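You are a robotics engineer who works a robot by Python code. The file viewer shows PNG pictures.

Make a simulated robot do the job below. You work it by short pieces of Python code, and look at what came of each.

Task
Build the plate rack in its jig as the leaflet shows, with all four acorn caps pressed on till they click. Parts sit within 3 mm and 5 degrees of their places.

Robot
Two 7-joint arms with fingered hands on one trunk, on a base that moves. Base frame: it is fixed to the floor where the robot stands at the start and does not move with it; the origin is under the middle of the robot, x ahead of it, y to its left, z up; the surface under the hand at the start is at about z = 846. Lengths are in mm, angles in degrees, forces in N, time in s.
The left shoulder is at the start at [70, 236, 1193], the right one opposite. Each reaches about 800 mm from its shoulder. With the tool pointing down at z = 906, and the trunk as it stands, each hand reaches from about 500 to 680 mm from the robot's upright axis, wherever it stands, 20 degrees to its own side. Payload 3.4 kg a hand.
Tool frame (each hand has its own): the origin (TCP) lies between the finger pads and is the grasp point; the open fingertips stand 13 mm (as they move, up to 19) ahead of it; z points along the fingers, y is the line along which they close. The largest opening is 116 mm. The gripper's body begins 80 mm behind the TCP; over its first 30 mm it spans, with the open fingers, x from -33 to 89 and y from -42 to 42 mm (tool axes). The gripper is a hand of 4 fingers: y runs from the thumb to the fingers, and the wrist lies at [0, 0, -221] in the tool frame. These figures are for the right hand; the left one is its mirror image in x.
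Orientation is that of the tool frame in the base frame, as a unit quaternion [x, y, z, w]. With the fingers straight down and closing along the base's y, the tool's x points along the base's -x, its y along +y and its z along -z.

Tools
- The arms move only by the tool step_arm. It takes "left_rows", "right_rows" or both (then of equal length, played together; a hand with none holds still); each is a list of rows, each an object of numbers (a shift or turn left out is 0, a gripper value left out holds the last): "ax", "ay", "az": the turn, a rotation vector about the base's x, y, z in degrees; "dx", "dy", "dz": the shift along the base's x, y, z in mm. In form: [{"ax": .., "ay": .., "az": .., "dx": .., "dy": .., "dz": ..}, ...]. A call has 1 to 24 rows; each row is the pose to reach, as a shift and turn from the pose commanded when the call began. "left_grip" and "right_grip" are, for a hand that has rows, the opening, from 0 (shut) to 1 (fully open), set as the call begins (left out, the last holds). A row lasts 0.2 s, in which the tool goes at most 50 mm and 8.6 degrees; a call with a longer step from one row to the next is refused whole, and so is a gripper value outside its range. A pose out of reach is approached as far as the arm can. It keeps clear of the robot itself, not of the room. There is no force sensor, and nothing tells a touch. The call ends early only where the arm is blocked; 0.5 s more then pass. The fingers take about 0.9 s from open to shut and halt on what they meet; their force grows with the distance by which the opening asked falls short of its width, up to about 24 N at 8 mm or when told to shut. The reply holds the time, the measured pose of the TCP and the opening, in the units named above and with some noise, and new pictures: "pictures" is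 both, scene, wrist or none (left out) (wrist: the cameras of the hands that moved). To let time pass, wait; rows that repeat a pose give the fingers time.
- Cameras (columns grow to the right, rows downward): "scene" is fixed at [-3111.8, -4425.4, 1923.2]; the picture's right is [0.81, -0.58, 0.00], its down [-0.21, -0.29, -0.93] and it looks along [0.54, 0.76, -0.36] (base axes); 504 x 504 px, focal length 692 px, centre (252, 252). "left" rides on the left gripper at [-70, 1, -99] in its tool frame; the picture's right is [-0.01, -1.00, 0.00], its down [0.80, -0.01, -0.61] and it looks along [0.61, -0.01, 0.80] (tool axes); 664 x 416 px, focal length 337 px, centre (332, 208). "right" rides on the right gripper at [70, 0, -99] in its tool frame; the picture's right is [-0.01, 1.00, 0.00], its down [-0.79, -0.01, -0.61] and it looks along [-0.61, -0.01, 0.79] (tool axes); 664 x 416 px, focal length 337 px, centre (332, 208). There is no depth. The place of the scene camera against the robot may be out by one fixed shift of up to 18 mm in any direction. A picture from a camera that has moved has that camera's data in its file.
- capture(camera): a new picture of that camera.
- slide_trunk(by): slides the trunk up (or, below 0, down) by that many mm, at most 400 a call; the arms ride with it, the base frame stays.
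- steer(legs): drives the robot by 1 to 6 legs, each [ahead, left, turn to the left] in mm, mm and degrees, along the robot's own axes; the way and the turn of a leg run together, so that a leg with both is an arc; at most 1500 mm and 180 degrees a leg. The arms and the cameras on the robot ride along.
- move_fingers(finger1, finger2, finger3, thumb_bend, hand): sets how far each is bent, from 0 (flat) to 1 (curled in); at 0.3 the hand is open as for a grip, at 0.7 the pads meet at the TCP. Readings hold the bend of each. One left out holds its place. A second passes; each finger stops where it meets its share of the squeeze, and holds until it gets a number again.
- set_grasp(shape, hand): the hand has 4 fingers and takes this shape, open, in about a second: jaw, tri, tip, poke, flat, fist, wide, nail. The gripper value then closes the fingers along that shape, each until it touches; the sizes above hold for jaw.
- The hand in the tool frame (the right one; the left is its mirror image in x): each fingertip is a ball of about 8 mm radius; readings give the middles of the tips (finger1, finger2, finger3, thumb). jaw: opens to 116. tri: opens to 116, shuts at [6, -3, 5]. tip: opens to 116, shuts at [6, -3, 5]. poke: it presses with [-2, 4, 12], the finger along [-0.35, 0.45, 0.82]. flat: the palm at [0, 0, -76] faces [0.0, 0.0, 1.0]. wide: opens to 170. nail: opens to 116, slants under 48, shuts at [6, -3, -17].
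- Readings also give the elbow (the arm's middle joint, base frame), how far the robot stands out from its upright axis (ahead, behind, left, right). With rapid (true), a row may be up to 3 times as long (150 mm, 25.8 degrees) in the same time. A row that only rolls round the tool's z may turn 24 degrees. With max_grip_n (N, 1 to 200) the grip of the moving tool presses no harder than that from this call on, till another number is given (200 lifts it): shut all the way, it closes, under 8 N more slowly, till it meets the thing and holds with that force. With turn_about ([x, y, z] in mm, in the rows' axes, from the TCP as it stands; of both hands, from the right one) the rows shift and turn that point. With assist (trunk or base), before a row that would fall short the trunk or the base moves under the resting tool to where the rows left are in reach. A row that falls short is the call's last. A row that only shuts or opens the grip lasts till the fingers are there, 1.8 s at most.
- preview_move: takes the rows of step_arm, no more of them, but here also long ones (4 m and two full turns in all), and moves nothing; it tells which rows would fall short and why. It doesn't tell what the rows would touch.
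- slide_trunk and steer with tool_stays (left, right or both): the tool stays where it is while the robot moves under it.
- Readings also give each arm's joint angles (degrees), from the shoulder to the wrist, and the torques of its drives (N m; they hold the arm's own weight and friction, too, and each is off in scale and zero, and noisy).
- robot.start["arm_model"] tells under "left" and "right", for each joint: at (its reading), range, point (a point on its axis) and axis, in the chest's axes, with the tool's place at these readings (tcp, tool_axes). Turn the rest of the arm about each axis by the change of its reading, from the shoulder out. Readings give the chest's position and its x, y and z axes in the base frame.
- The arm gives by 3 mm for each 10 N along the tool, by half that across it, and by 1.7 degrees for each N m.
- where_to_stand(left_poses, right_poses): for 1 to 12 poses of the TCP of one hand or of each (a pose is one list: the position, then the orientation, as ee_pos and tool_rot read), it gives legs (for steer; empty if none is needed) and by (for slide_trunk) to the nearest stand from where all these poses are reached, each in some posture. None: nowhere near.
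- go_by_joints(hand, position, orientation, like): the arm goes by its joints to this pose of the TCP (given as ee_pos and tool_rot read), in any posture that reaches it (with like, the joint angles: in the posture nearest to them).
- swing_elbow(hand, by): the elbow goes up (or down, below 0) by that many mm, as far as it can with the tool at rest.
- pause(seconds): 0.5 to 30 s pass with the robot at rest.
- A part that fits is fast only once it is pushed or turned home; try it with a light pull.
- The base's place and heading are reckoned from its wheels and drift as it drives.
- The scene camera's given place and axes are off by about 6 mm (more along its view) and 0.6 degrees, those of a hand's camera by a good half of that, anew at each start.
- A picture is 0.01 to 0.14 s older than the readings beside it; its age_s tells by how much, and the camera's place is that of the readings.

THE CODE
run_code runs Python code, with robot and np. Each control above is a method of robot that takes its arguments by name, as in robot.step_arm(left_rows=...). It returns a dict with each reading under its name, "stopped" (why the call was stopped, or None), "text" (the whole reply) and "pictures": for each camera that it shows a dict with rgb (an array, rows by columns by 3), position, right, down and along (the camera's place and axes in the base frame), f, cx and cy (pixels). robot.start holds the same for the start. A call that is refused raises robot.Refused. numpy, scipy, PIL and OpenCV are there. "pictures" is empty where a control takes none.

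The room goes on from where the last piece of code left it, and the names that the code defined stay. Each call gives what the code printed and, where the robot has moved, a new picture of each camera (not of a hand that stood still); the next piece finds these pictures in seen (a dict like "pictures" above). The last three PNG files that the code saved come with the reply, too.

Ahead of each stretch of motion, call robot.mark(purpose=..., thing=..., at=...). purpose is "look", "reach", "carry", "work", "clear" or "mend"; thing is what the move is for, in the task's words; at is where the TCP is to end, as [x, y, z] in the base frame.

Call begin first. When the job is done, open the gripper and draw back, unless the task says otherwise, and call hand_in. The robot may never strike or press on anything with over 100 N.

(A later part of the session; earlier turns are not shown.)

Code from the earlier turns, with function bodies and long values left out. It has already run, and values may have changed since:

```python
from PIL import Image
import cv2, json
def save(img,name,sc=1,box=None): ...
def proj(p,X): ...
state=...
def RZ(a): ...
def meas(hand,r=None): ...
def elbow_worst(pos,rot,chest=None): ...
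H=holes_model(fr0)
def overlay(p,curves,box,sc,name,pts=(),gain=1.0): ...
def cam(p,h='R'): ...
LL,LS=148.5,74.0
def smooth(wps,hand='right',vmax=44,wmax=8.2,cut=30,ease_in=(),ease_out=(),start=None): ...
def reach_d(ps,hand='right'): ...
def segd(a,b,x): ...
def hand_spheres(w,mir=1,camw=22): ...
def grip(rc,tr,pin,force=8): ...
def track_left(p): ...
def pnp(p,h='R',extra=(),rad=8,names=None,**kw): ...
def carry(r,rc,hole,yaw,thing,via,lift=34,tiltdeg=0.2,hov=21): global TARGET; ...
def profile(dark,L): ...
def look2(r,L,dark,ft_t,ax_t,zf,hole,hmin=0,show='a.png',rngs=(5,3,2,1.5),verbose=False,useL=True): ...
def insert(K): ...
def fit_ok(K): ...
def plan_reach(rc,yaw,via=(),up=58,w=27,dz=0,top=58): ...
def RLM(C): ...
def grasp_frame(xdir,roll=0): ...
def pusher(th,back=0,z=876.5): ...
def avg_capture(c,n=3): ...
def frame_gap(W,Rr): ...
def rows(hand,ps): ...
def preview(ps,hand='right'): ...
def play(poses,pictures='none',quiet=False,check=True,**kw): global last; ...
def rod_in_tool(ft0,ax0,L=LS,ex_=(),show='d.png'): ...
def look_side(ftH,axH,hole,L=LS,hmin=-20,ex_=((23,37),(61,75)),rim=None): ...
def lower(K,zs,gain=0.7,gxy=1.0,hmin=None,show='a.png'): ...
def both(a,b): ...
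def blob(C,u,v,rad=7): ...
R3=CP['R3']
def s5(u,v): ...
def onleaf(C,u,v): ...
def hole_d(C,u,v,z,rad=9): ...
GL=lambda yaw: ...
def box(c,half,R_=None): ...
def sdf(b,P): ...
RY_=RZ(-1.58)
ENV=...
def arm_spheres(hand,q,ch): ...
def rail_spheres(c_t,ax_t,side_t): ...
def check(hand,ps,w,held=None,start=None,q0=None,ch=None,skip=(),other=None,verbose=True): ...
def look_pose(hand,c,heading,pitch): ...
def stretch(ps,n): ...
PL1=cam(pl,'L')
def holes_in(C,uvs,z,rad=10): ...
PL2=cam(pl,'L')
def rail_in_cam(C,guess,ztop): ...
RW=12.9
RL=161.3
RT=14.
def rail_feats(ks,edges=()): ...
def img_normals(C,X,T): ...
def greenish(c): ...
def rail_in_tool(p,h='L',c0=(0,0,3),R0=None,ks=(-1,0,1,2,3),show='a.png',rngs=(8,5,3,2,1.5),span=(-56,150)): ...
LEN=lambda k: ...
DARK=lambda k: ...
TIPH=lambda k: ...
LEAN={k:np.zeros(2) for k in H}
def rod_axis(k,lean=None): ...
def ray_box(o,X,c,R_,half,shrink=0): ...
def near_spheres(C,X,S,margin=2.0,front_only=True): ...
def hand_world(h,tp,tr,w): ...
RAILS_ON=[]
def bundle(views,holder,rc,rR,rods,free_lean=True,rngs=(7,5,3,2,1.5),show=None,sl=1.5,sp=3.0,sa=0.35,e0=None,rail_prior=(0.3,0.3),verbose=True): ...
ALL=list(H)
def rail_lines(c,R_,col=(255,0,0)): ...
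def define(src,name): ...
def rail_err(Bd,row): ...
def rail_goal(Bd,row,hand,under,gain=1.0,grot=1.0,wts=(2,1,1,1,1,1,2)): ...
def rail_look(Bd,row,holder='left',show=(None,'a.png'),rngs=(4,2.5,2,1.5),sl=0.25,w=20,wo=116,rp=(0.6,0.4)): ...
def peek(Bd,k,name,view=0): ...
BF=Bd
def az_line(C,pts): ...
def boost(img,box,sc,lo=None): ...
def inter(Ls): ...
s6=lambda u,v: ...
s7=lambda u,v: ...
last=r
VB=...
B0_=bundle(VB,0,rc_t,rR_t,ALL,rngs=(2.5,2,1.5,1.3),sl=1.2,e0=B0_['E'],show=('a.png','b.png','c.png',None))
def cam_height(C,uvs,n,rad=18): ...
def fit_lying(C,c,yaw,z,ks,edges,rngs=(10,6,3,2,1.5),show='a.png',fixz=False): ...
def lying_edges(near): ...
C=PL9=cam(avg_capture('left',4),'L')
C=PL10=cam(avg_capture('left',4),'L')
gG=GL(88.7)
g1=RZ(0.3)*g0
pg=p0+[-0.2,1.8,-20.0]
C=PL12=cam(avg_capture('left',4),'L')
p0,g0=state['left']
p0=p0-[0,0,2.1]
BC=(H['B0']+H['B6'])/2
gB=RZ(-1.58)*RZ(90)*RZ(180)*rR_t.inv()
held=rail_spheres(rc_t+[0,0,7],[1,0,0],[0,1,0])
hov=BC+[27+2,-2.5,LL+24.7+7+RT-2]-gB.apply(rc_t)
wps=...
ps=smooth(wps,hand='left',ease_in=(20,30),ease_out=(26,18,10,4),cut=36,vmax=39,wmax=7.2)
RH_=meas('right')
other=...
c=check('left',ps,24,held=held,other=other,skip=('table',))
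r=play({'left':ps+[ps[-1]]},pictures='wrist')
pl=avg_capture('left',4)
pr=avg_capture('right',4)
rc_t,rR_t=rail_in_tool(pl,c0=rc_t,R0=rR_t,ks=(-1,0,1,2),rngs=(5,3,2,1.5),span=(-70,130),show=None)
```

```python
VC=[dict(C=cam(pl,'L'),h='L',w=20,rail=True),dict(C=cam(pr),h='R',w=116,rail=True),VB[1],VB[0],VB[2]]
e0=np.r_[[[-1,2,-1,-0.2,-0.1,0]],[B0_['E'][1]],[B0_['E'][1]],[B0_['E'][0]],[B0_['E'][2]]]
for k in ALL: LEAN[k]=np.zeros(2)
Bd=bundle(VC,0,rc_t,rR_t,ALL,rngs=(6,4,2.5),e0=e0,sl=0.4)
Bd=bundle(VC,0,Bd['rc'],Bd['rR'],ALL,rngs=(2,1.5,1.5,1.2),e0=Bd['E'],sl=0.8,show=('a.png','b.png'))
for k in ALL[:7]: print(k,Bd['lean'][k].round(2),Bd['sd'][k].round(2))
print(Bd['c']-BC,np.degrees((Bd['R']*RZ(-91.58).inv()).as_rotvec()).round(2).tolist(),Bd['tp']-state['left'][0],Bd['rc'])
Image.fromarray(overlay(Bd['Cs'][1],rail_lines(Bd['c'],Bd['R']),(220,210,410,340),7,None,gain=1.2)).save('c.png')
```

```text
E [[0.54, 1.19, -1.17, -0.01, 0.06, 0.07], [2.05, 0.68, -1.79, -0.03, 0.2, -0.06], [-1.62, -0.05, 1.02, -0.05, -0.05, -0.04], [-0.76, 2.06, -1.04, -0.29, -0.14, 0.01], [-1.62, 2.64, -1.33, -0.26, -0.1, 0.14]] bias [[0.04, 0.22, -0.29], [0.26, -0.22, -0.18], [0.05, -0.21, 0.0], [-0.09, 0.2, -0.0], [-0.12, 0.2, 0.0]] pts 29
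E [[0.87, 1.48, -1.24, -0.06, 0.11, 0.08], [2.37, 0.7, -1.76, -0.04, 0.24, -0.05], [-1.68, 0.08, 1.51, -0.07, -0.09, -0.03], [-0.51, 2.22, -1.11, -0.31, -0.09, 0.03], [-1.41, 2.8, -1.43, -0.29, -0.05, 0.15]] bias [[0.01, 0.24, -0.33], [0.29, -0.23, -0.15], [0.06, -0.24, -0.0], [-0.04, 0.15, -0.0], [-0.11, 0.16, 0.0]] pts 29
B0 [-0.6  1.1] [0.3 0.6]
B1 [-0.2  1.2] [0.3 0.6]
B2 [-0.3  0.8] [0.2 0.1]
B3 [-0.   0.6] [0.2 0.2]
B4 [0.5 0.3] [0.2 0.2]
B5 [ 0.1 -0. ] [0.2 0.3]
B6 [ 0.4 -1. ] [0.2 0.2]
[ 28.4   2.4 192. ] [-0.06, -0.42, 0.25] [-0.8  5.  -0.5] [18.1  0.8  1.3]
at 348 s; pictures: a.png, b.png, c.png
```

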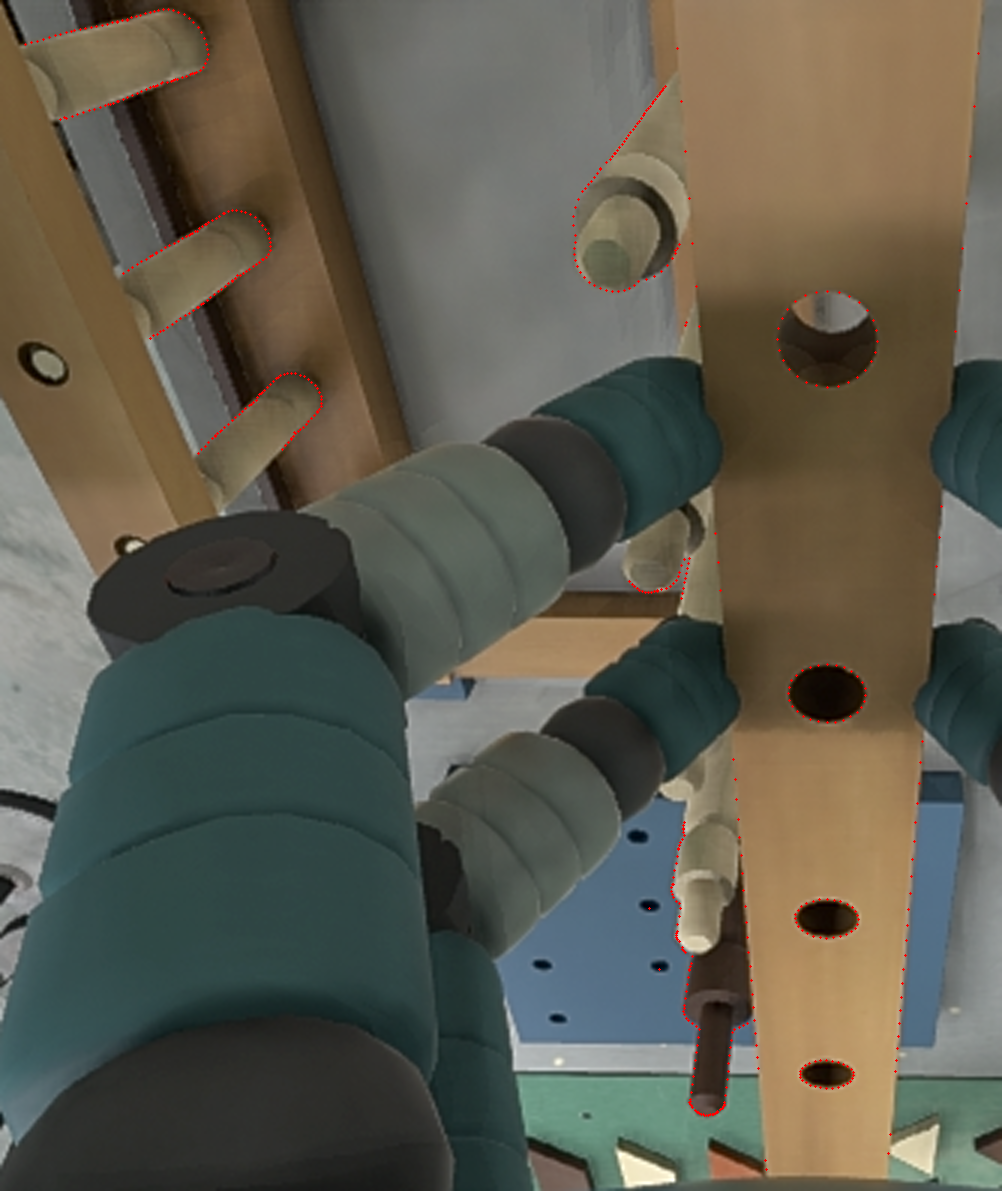

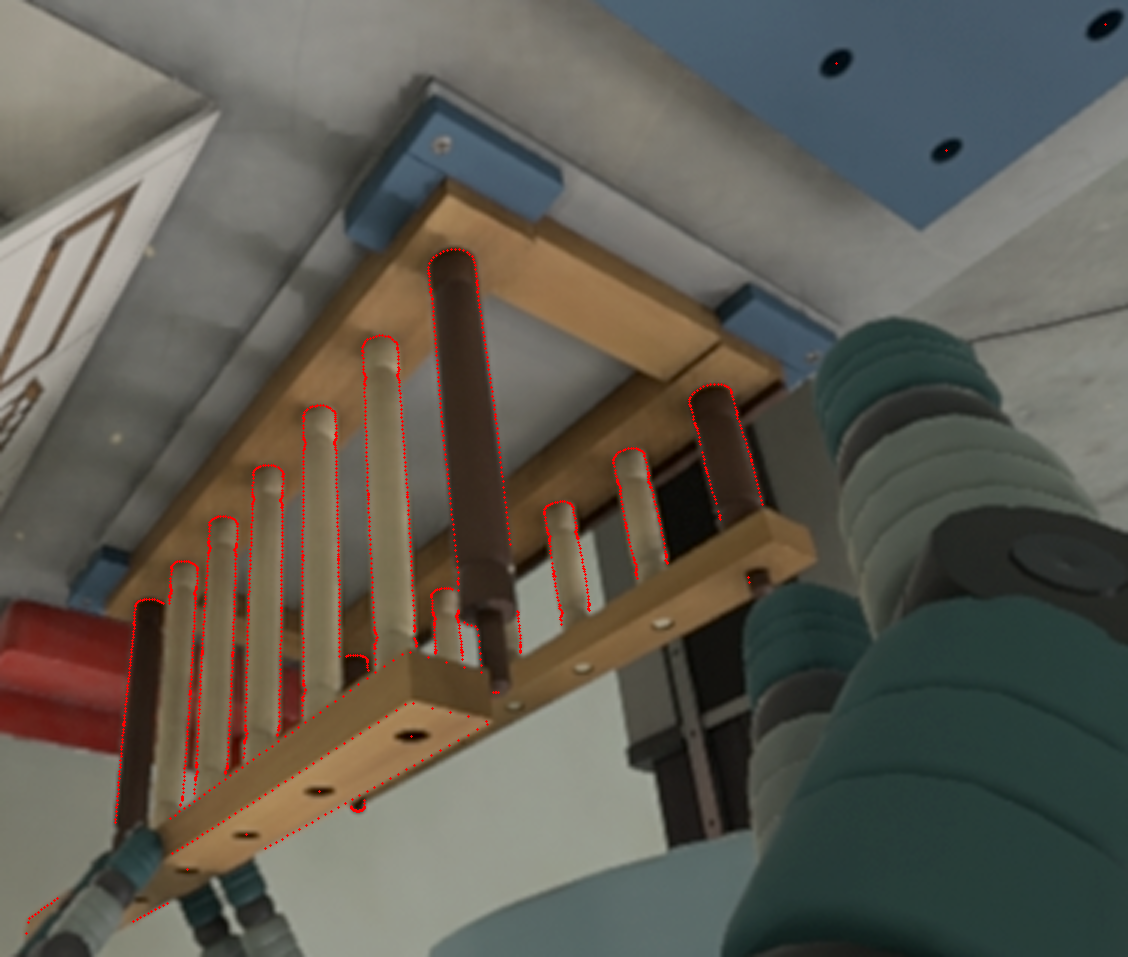

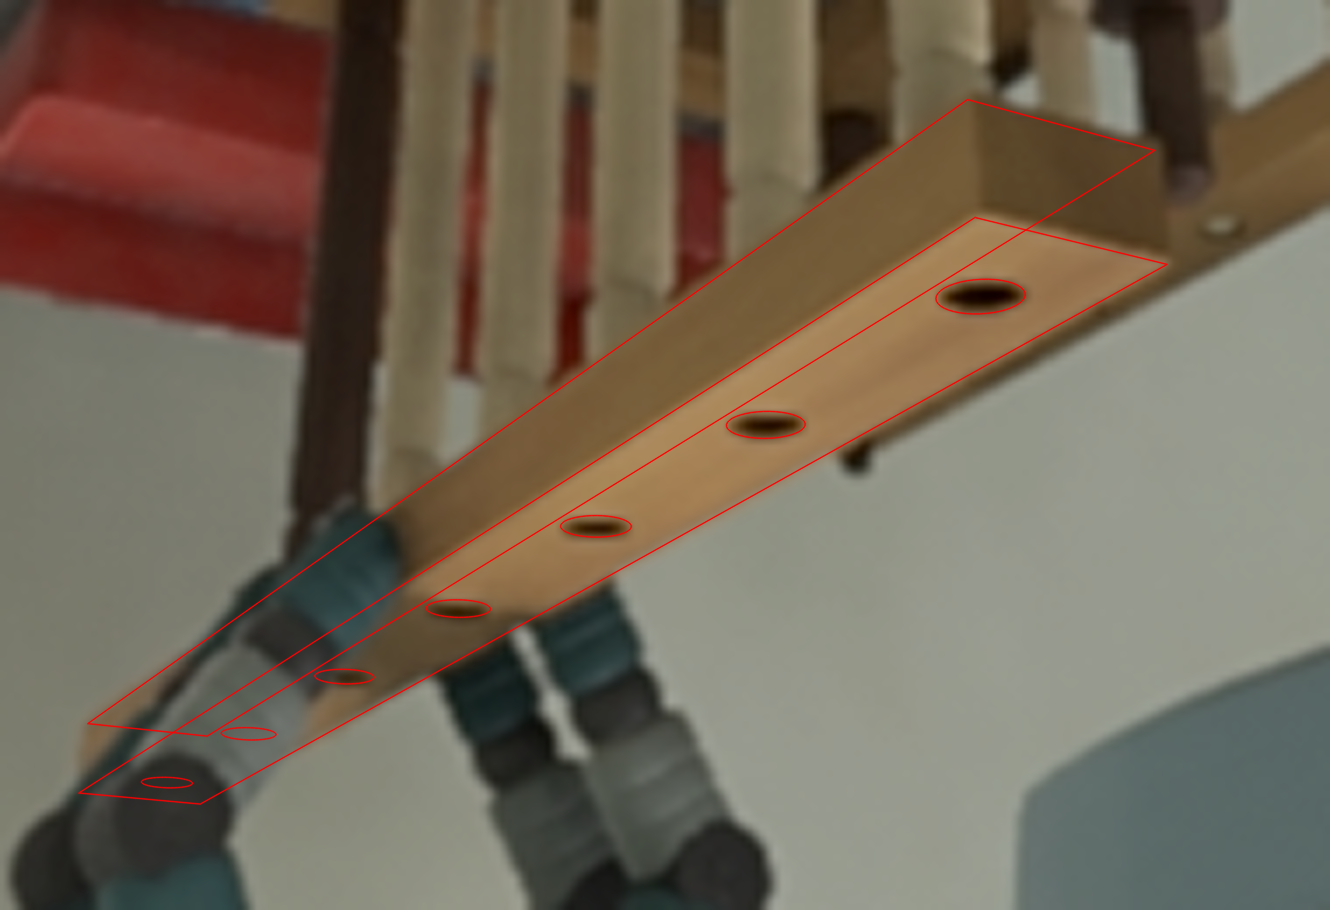

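```python
for k in ALL: LEAN[k]=Bd['lean'][k].copy()
p1,g1=rail_goal(Bd,'B','left',24.7+3.3);p0,g0=state['left'];print(p1-p0,np.degrees((g1*g0.inv()).as_rotvec()))
r=play({'left':[(p0+(p1-p0)*[f,f,f**3],g1) for f in (0.3,0.65,0.9,1,1)]},pictures='wrist')
Bd=rail_look(Bd,'B',show=('a.png','b.png'));peek(Bd,'B2','c.png')
```

```text
[-28.6  -2.   -1.5] [ 0.1  0.2 -0. ]
left pos [ 390.9 -155.9 1058.7] err [-1.1  4.5  0.6] roterr [-0.16, -0.21, -0.17] w 23.7 J [113.6, 19.1, -91.1, 120.4, -67.3, 84.1, 98.5] stop None
rail in tool [17.92, 0.8, 1.13] rot [0.94, -0.72, 0.13] bias [-0.16, -0.07]
E [[0.64, 2.25, -0.17, -0.07, -0.17, 0.07], [1.18, 1.16, 0.91, -0.16, -0.1, -0.03]] bias [[0.06, 0.0, -0.31], [0.17, -0.27, -0.12]] pts 10
hole-tip [[0.1, -0.4, 4.8], [-0.2, -0.5, 14.9], [0.1, -0.0, 14.9], [-0.3, 0.1, 14.9], [-0.4, 0.4, 14.9], [-0.1, 0.7, 14.9], [-0.3, 1.6, 4.7]] under 29.4 rot [-0.02, -1.07, 0.15] tcp err [-1.1  5.5  1.1]
at 350 s; pictures: scene, left, a.png, b.png, c.png
```

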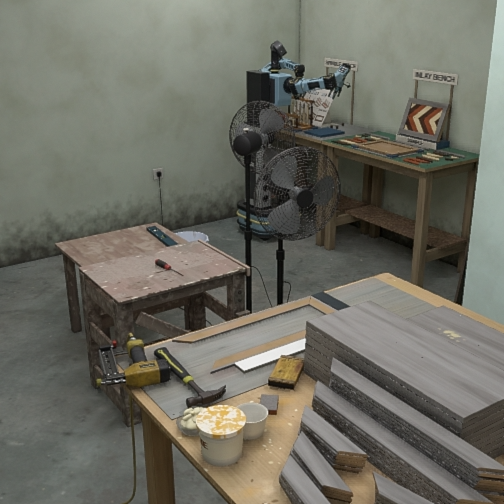

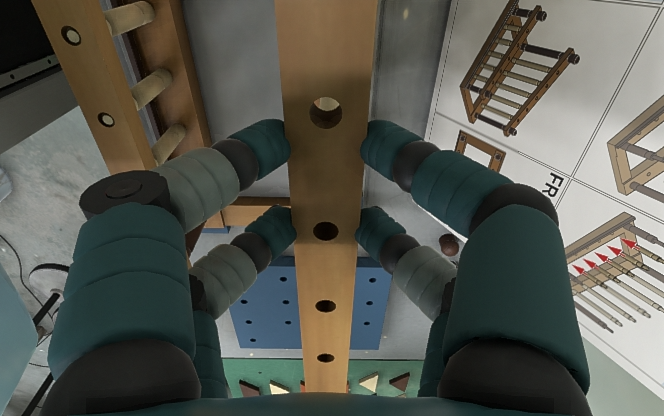

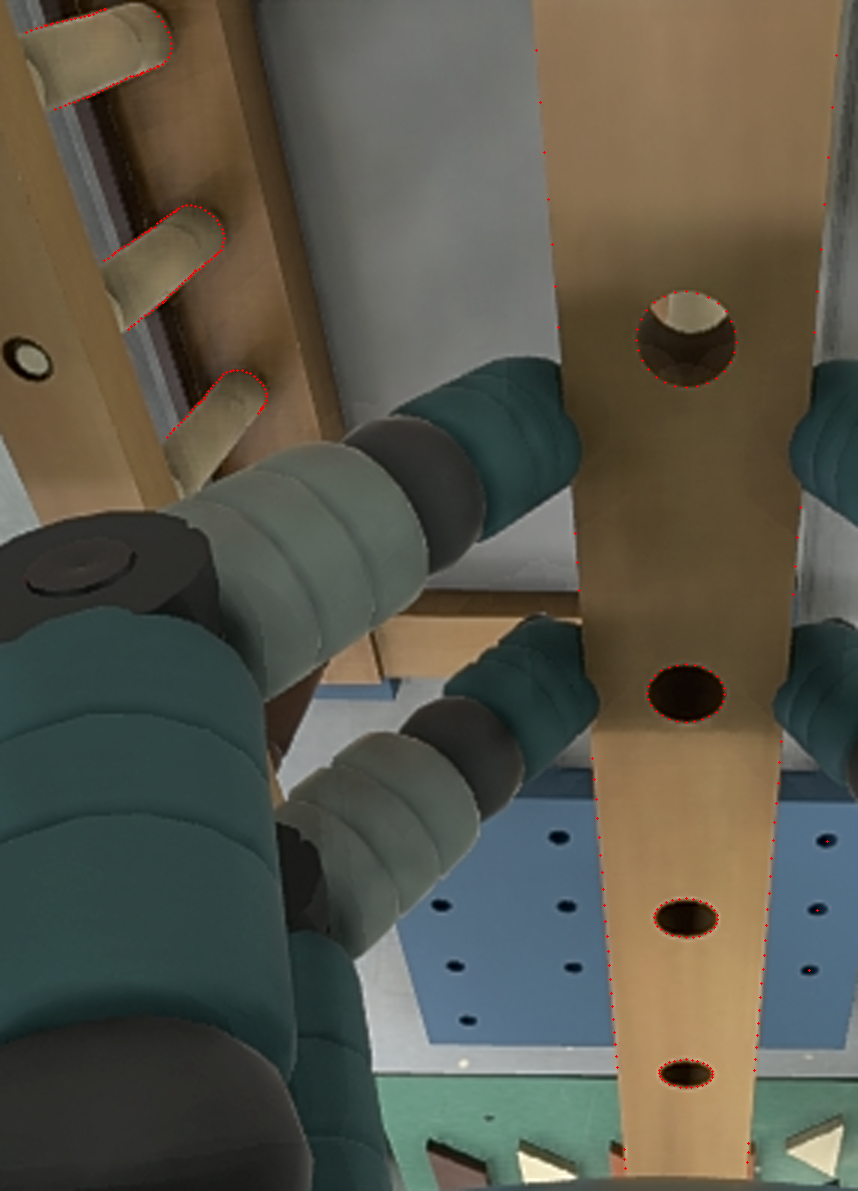

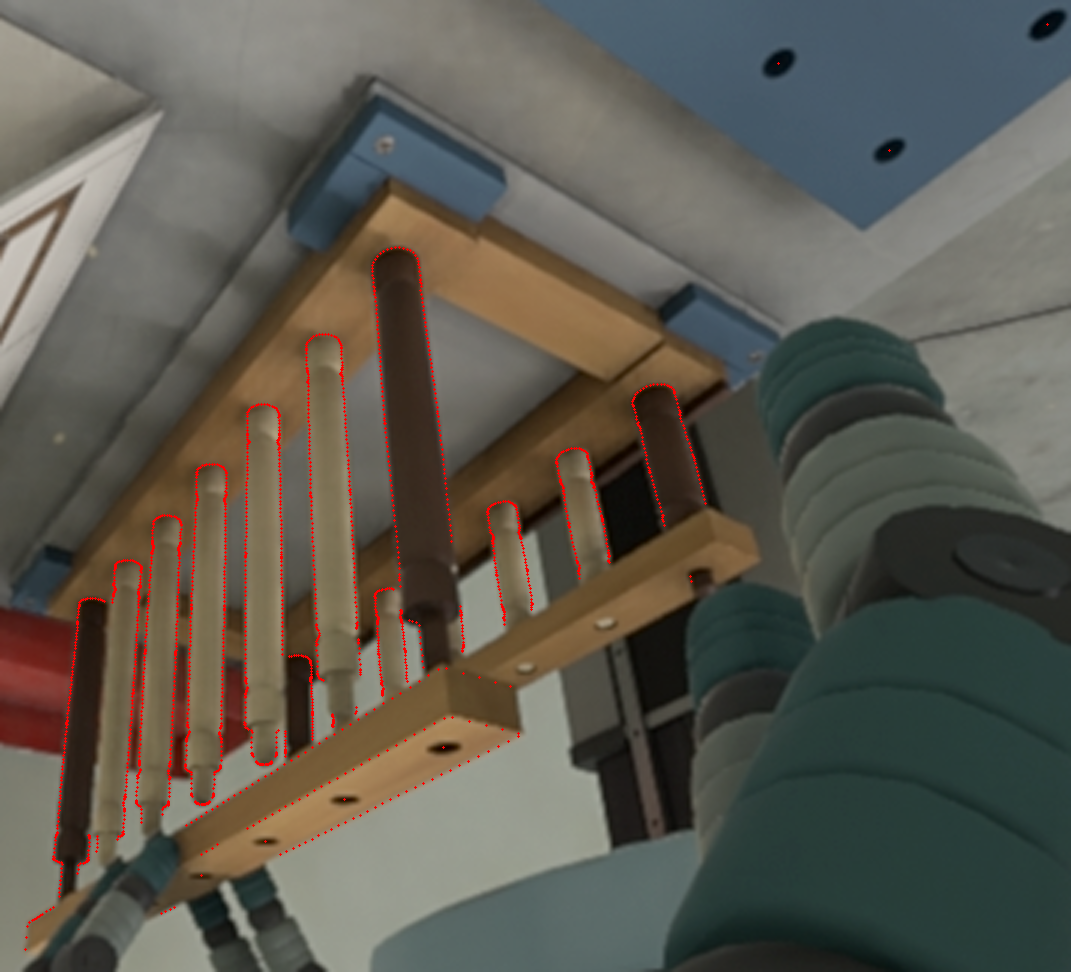

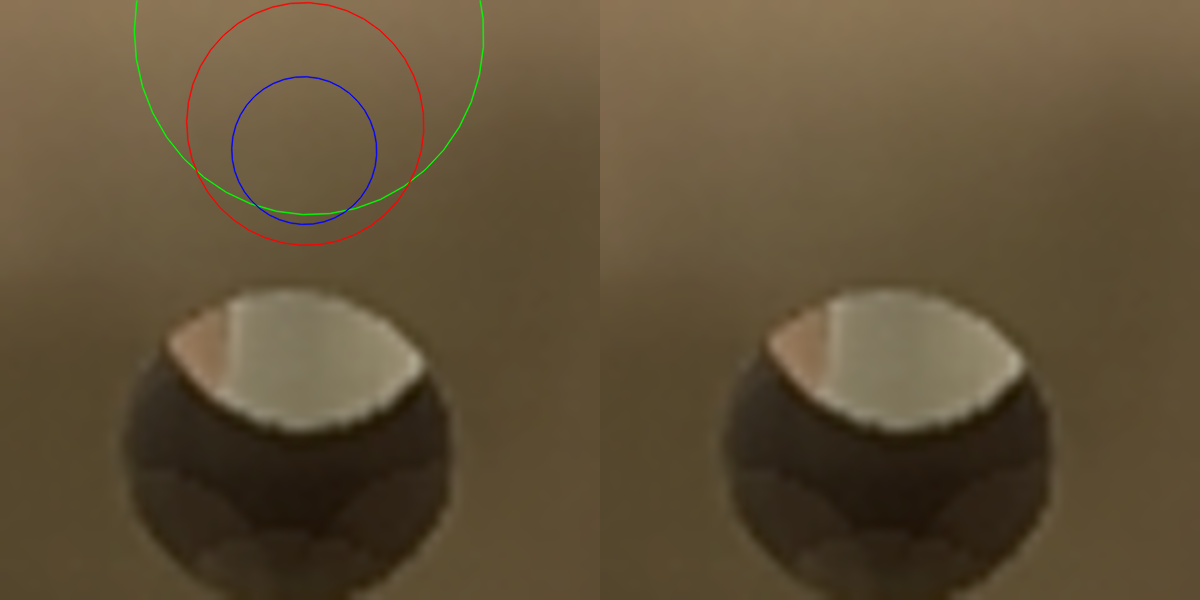

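```python
p1,g1=rail_goal(Bd,'B','left',24.7-4,gain=0.5,grot=0.6);p0,g0=state['left'];print(p1-p0,np.degrees((g1*g0.inv()).as_rotvec()));tq0=np.array(last['left_joint torques'])
r=play({'left':[(np.r_[p1[:2],p0[2]+dz],g1) for dz in (-1.5,-4,-6.5,p1[2]-p0[2])]},pictures='wrist');print(np.array(r['left_joint torques'])-tq0,r['left_fingertips'])
Bd=rail_look(Bd,'B',show=(None,'b.png'));peek(Bd,'B2','c.png')
```

```text
[ 0.1 -0.2 -8.7] [0.  0.3 0. ]
left pos [ 391.8 -157.3 1048.9] err [-0.2  3.3 -0.5] roterr [0.24, -0.13, -0.21] w 23.8 J [112.6, 18.4, -92.2, 120.1, -68.3, 83.4, 98.6] stop None
[ 0.1  0.4 -0.1  0.2 -0.1 -0.1  0. ] [[-19.6, 18.1, 4.7], [19.0, 18.0, 3.7], [18.6, -18.2, 4.1], [-19.4, -18.4, 4.2]]
rail in tool [18.14, 0.61, 1.38] rot [0.96, -0.37, 0.38] bias [-0.17, -0.09]
E [[0.23, 1.77, 1.18, -0.12, -0.08, 0.09], [1.31, 1.69, 0.92, -0.22, -0.07, -0.0]] bias [[0.02, 0.0, -0.34], [0.25, -0.22, -0.09]] pts 13
hole-tip [[0.9, -2.1, -4.7], [0.3, -2.2, 5.5], [0.4, -1.7, 5.5], [-0.0, -1.5, 5.4], [-0.5, -1.2, 5.4], [-0.3, -1.0, 5.4], [-0.5, 0.1, -4.9]] under 19.9 rot [0.03, -0.11, -0.09] tcp err [-0.9  4.1  0.5]
at 351 s; pictures: scene, left, b.png, c.png
```

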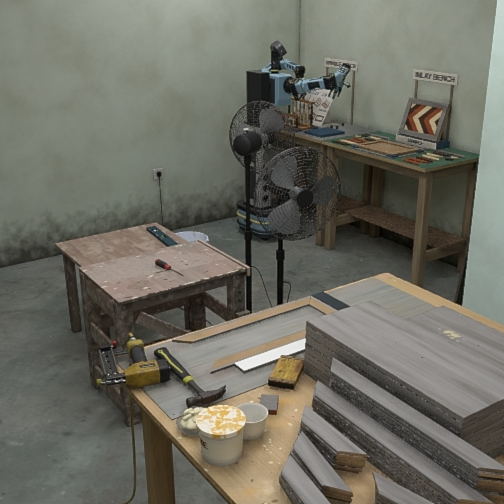

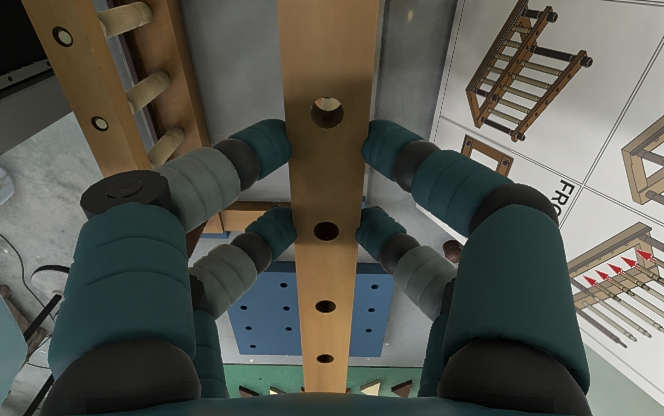

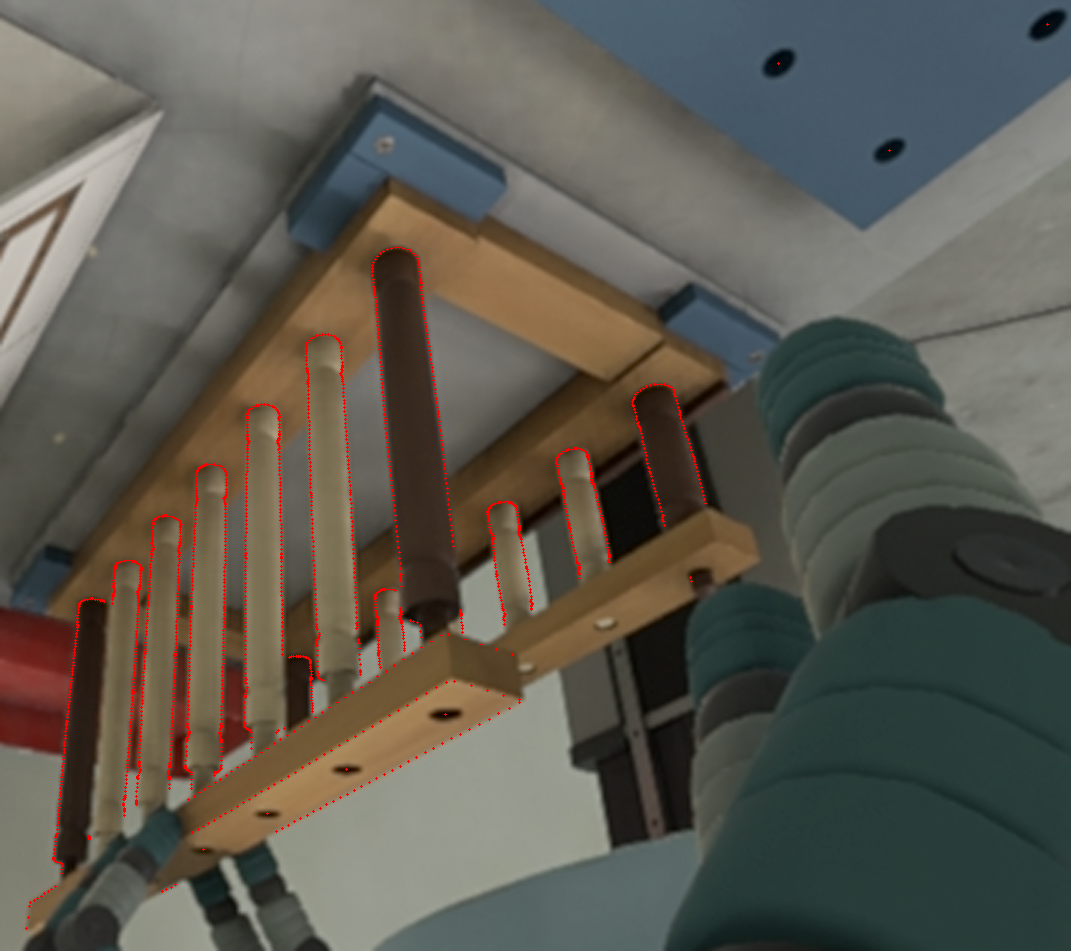

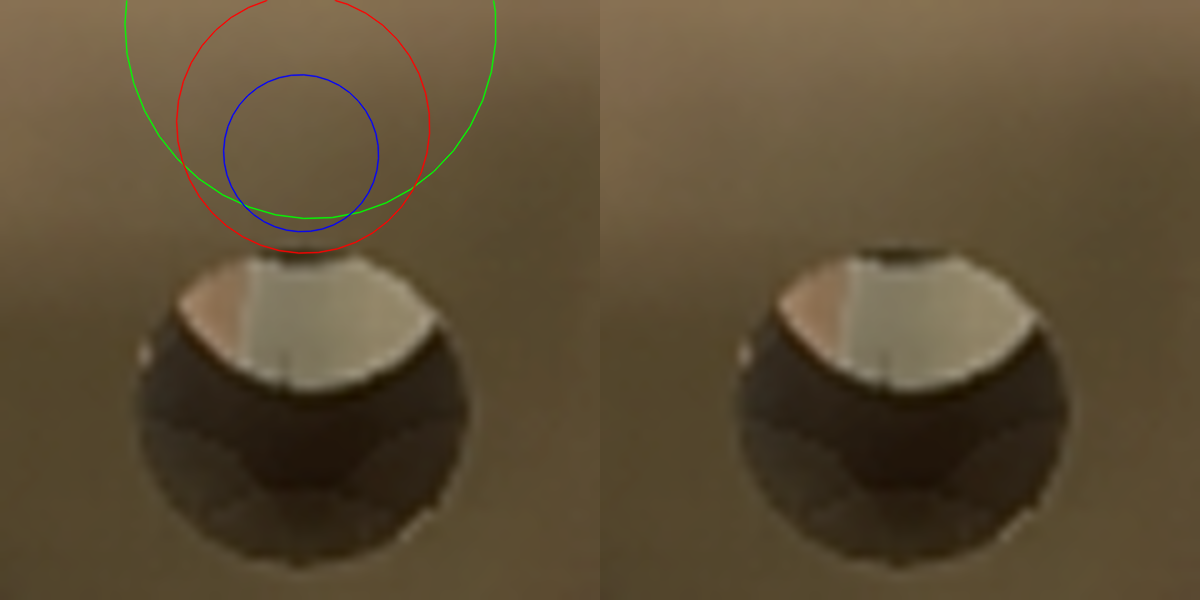

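```python
p0,g0=state['left'];g1=RZ(0.15)*g0;tq0=np.array(last['left_joint torques'])
r=play({'left':[(p0+[-0.1,1.3,dz],g1) for dz in (-0.5,-2,-3.6)]},pictures='wrist');print(np.array(r['left_joint torques'])-tq0,r['left_fingertips'])
Bd=rail_look(Bd,'B',show=(None,'b.png'));peek(Bd,'B2','c.png')
```

```text
left pos [ 390.8 -156.5 1047.4] err [-1.1  2.8  1.6] roterr [0.16, -0.04, -0.36] w 23.8 J [112.5, 18.6, -92.5, 120.5, -68.6, 83.2, 98.7] stop None
[ 0.  -0.8  0.  -0.1  0.   0.   0. ] [[-19.6, 18.1, 4.7], [19.0, 18.0, 3.7], [18.6, -18.2, 4.1], [-19.4, -18.4, 4.2]]
rail in tool [18.05, 0.6, 1.27] rot [0.81, -0.4, 0.38] bias [-0.17, -0.08]
E [[0.98, 1.98, 0.18, -0.04, -0.14, 0.05], [0.99, 1.51, 1.08, -0.22, -0.12, -0.03]] bias [[0.02, -0.0, -0.33], [0.26, -0.17, -0.12]] pts 13
hole-tip [[0.9, -0.6, -7.4], [0.2, -0.8, 2.7], [0.4, -0.3, 2.7], [-0.0, -0.1, 2.7], [-0.5, 0.2, 2.7], [-0.3, 0.5, 2.7], [-0.6, 1.4, -7.5]] under 17.2 rot [0.01, -0.22, -0.07] tcp err [-0.9  4.2  1.4]
at 352 s; pictures: scene, b.png, c.png
```

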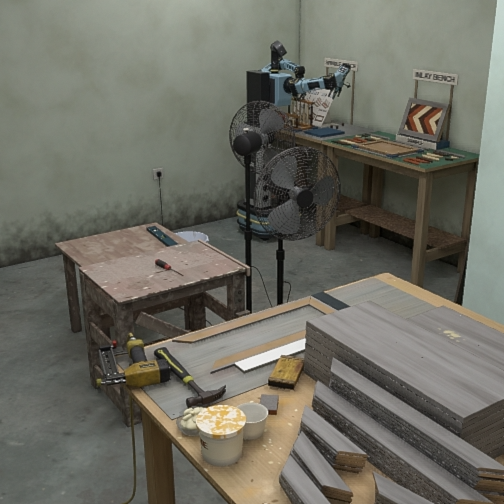

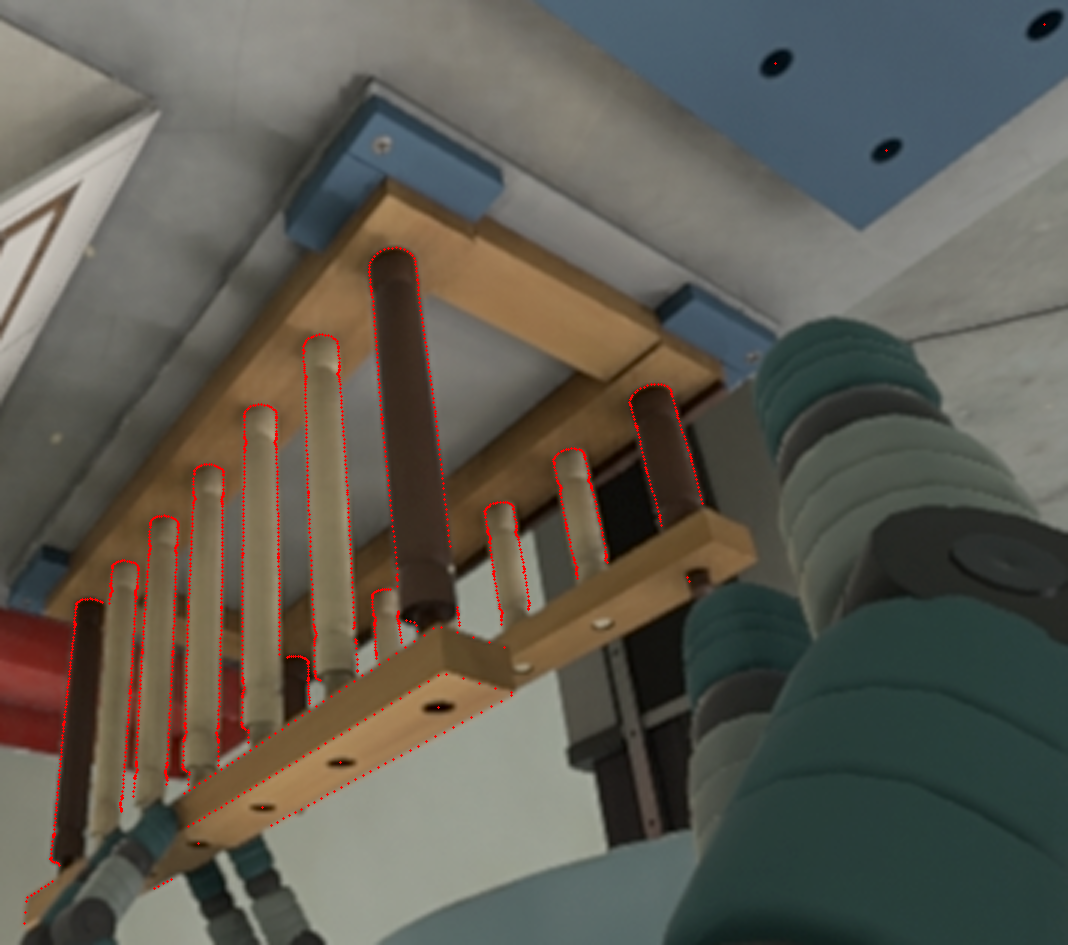

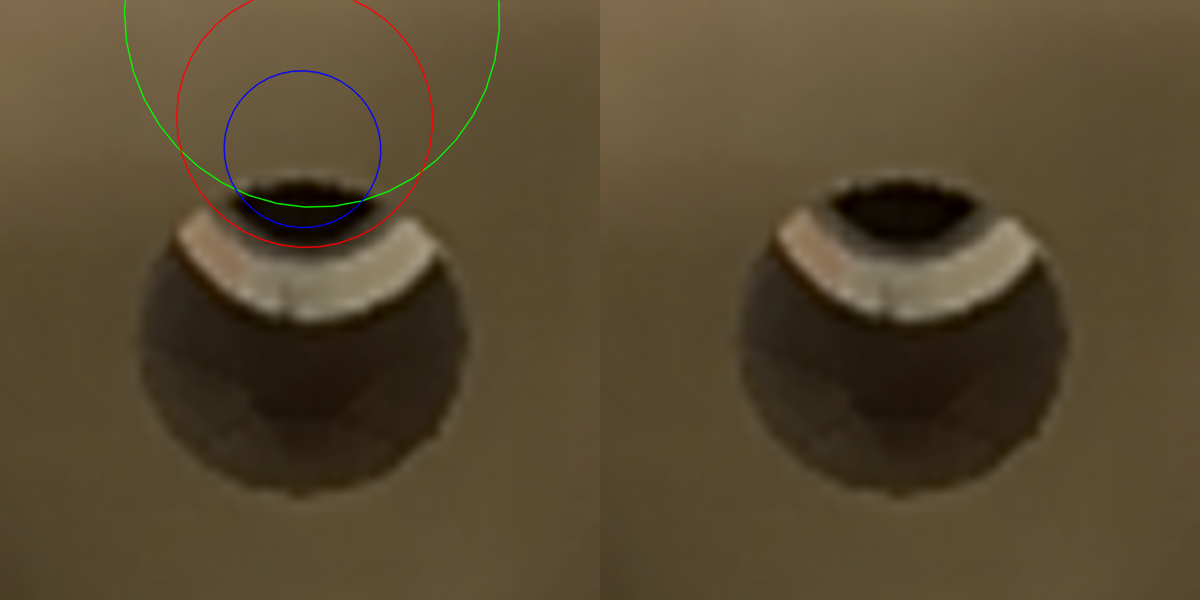

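```python
p0,g0=state['left'];g1=RZ(0.12)*g0;tq0=np.array(last['left_joint torques'])
r=play({'left':[(p0+[0,0,dz],g1) for dz in (-1.5,-3.5,-5.5,-7.3)]},pictures='wrist');print(np.array(r['left_joint torques'])-tq0,r['left_fingertips'])
Bd=rail_look(Bd,'B',show=(None,'b.png'))
```

```text
left pos [ 390.5 -156.9 1040.6] err [-1.4  2.4  2.1] roterr [0.16, -0.04, -0.48] w 23.8 J [111.9, 18.6, -93.2, 120.9, -69.5, 82.5, 98.9] stop None
[-0.   0.   0.1  0.1 -0.  -0.   0. ] [[-19.6, 18.1, 4.7], [19.0, 18.0, 3.7], [18.6, -18.2, 4.1], [-19.4, -18.4, 4.2]]
rail in tool [18.08, 0.6, 1.29] rot [0.84, -0.39, 0.39] bias [-0.17, -0.07]
E [[-0.61, 1.51, 0.04, -0.09, -0.12, 0.09], [1.04, 1.1, 0.79, -0.15, -0.09, -0.05]] bias [[-0.02, -0.0, -0.33], [0.26, -0.28, -0.26]] pts 12
hole-tip [[0.5, -0.2, -13.8], [-0.0, -0.3, -3.6], [0.1, 0.2, -3.6], [-0.3, 0.3, -3.6], [-0.7, 0.7, -3.6], [-0.4, 1.0, -3.6], [-0.7, 1.9, -13.8]] under 10.9 rot [0.01, 0.31, -0.03] tcp err [-1.   4.7  2.4]
at 353 s; pictures: scene, left, b.png
```

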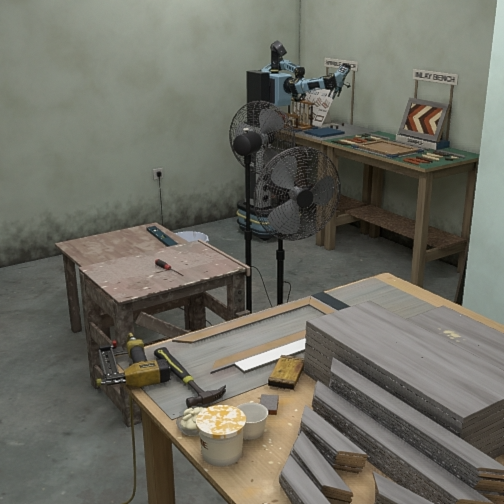

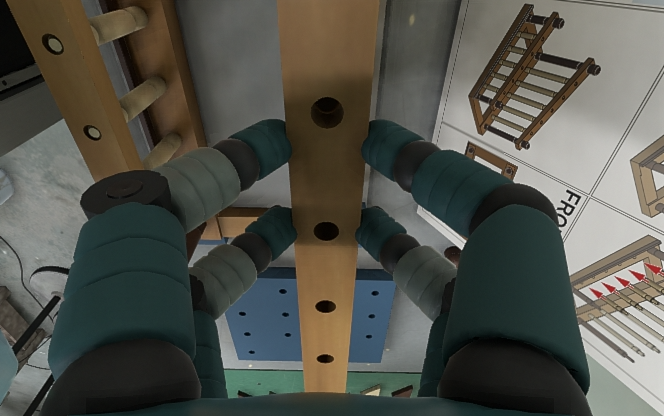

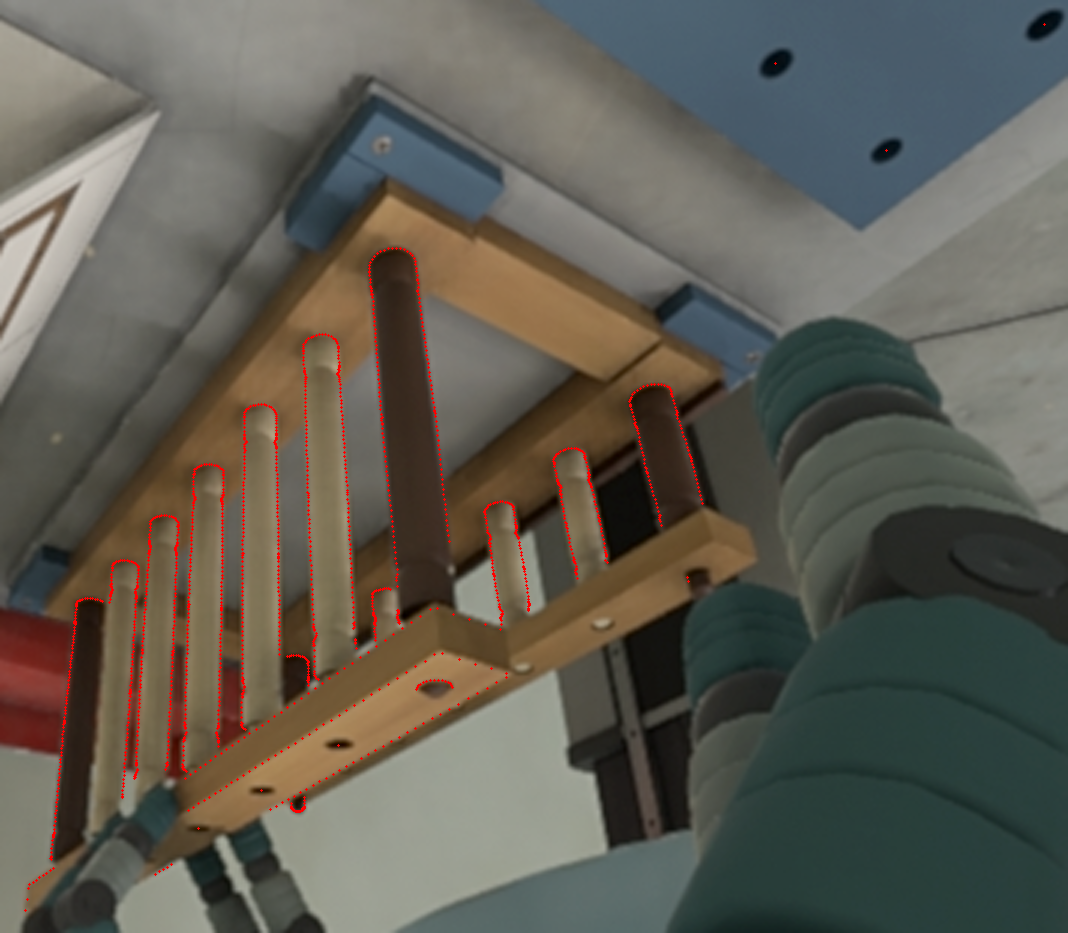

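```python
p0,g0=state['left'];tq0=np.array(last['left_joint torques'])
robot.mark(purpose='work',thing='second top rail',at=(p0-[0,0,12.5]).tolist())
r=play({'left':[(p0+[0.2,-0.2,dz],g0) for dz in (-3.5,-7.5,-10.8,-12.8)]},pictures='wrist');print(np.array(r['left_joint torques'])-tq0,r['left_fingertips'])
Bd=rail_look(Bd,'B',show=(None,'b.png'));save(Bd['Cs'][1]['rgb'],'c.png',7,(235,180,410,320))
```

```text
left pos [ 393.4 -156.4 1031. ] err [1.3 3.1 5.3] roterr [-0.0, -0.37, -0.15] w 23.9 J [111.2, 18.5, -94.4, 121.5, -71.3, 81.3, 99.8] stop None
[-3.1 -1.2 -3.7  0.9  0.1 -0.1  0. ] [[-19.2, 16.8, 4.1], [19.0, 18.0, 3.7], [18.6, -18.2, 4.1], [-19.4, -18.4, 4.2]]
rail in tool [18.08, 0.62, 0.79] rot [0.47, -0.42, 0.63] bias [-0.13, -0.08]
E [[0.41, 2.12, -0.21, -0.14, -0.04, -0.0], [1.17, 0.23, -0.44, 0.03, 0.03, 0.02]] bias [[-0.01, -0.0, -0.27], [0.26, -0.25, -0.28]] pts 11
hole-tip [[-0.0, -0.4, -23.5], [-0.4, -0.5, -13.2], [-0.1, -0.0, -13.0], [-0.3, 0.1, -12.9], [-0.5, 0.5, -12.7], [-0.1, 0.8, -12.6], [-0.3, 1.4, -22.6]] under 1.6 rot [-0.19, -0.32, 0.17] tcp err [-1.5  4.7  5.3]
at 354 s; pictures: scene, left, b.png, c.png
```

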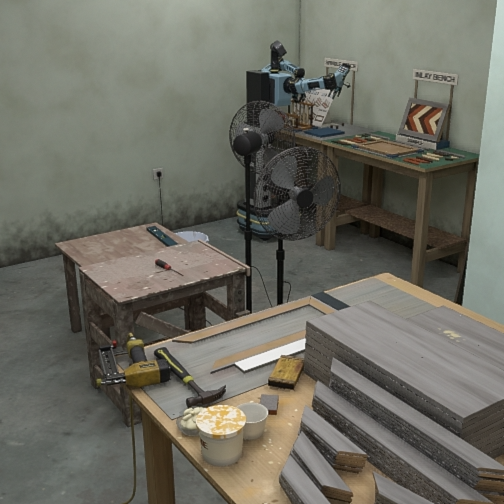

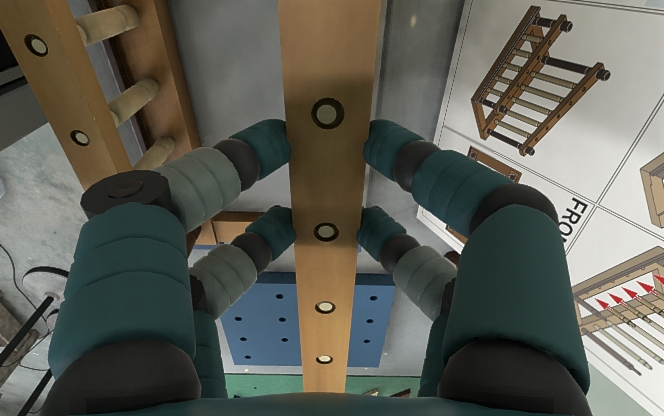

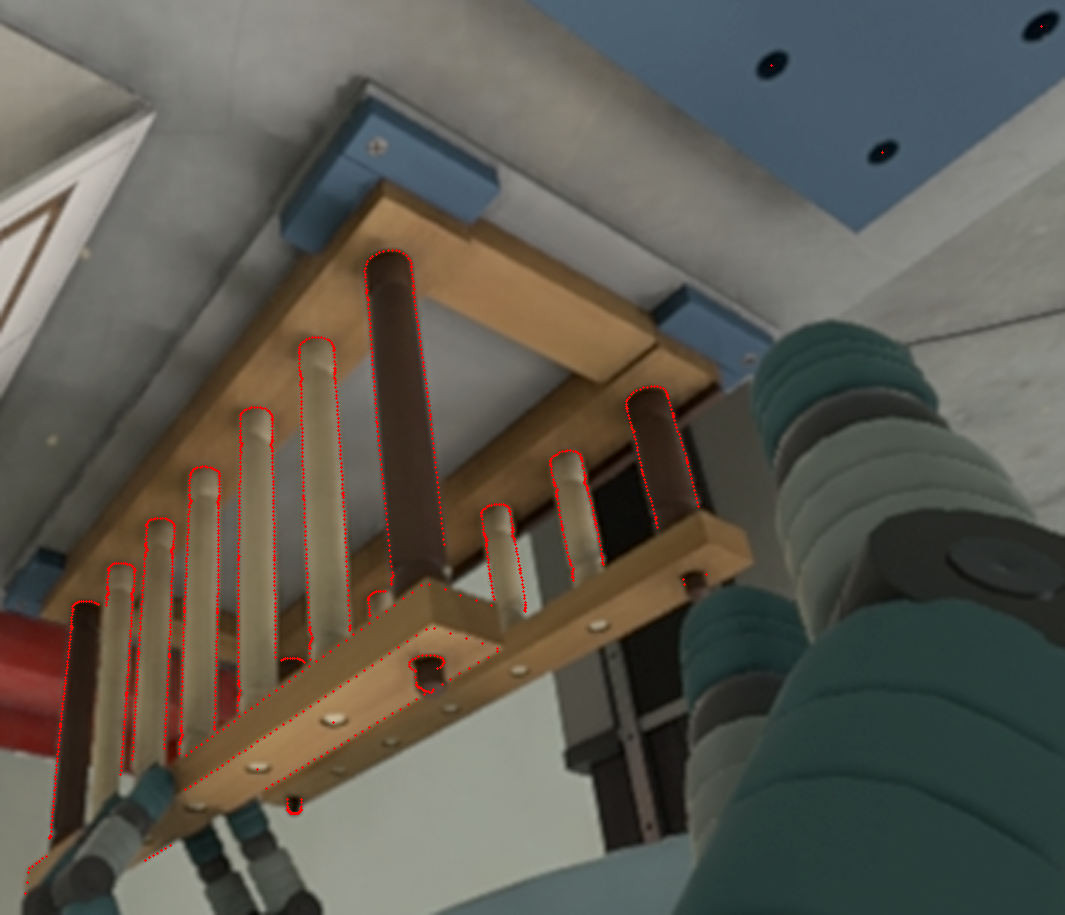

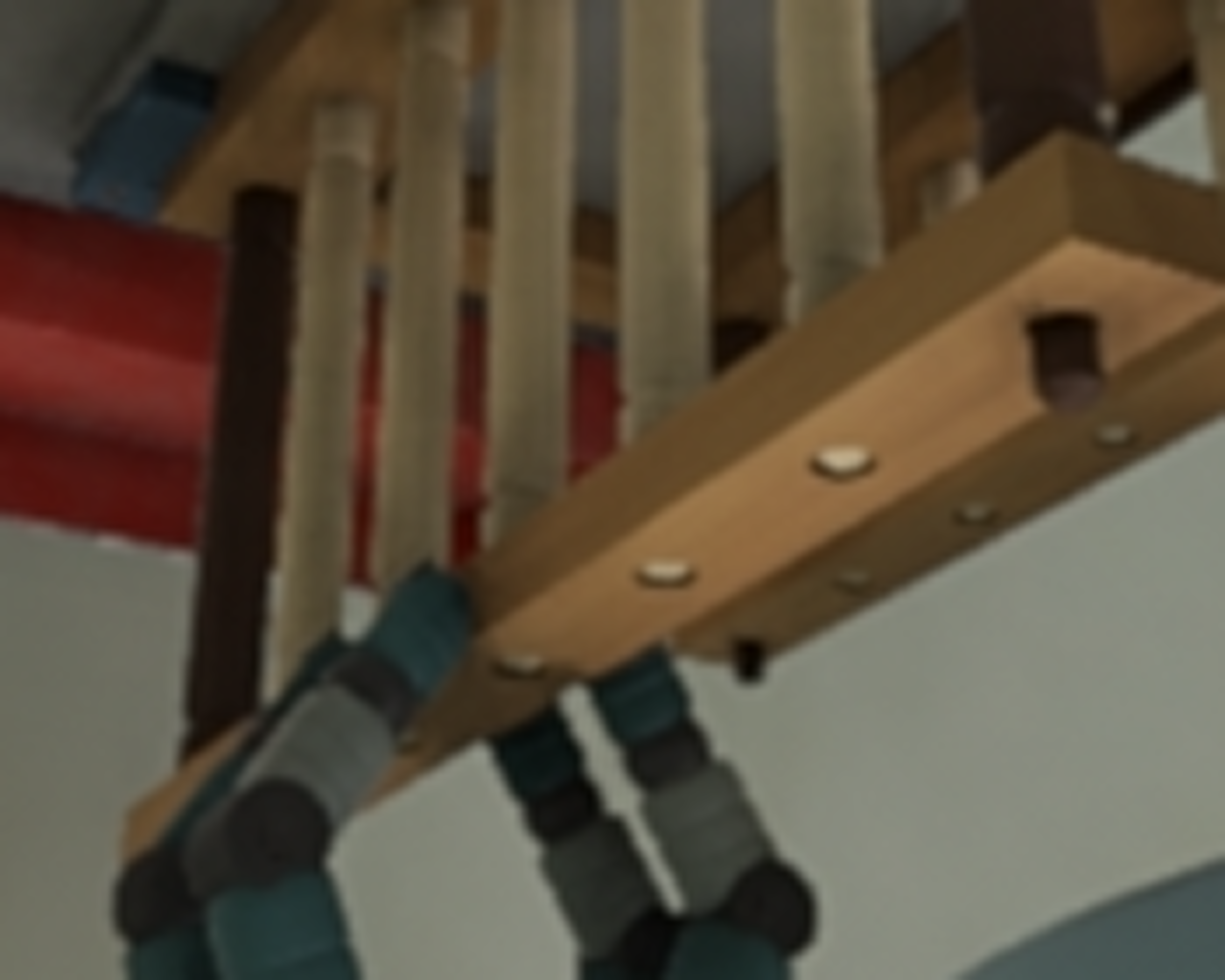

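```python
RAILS_ON.append((Bd['c'].copy(),Bd['R']));BB=Bd;ENV['railB']=box(np.r_[BC[:2],1023],[RW,RL,7],RY_)
def crop(C,X,half,sc,gain=1.5):
    u=proj(C,X).round().astype(int);im=np.pad(C['rgb'],((half,half),(half,half),(0,0)))[u[1]:u[1]+2*half,u[0]:u[0]+2*half]
    return cv2.resize(np.clip((im/255.)**0.7*255*gain,0,255).astype(np.uint8),None,fx=sc,fy=sc,interpolation=cv2.INTER_CUBIC)
X4=np.array([657,154.5,851]);
Image.fromarray(np.concatenate([crop(PL10,X4,55,6,1.3),crop(PL9,X4,55,6,1.3)],1)).save('a.png')
Image.fromarray(np.concatenate([crop(PL2,X4,30,10,1.3),crop(PL1,X4,30,10,1.3)],1)).save('b.png')
Image.fromarray(np.concatenate([crop(BF['Cs'][0],np.array([543,-410,851]),45,7,1.3),crop(R3,np.array([543,-410,851]),45,7,1.3)],1)).save('c.png')
```

```text
at 354 s; pictures: a.png, b.png, c.png
```

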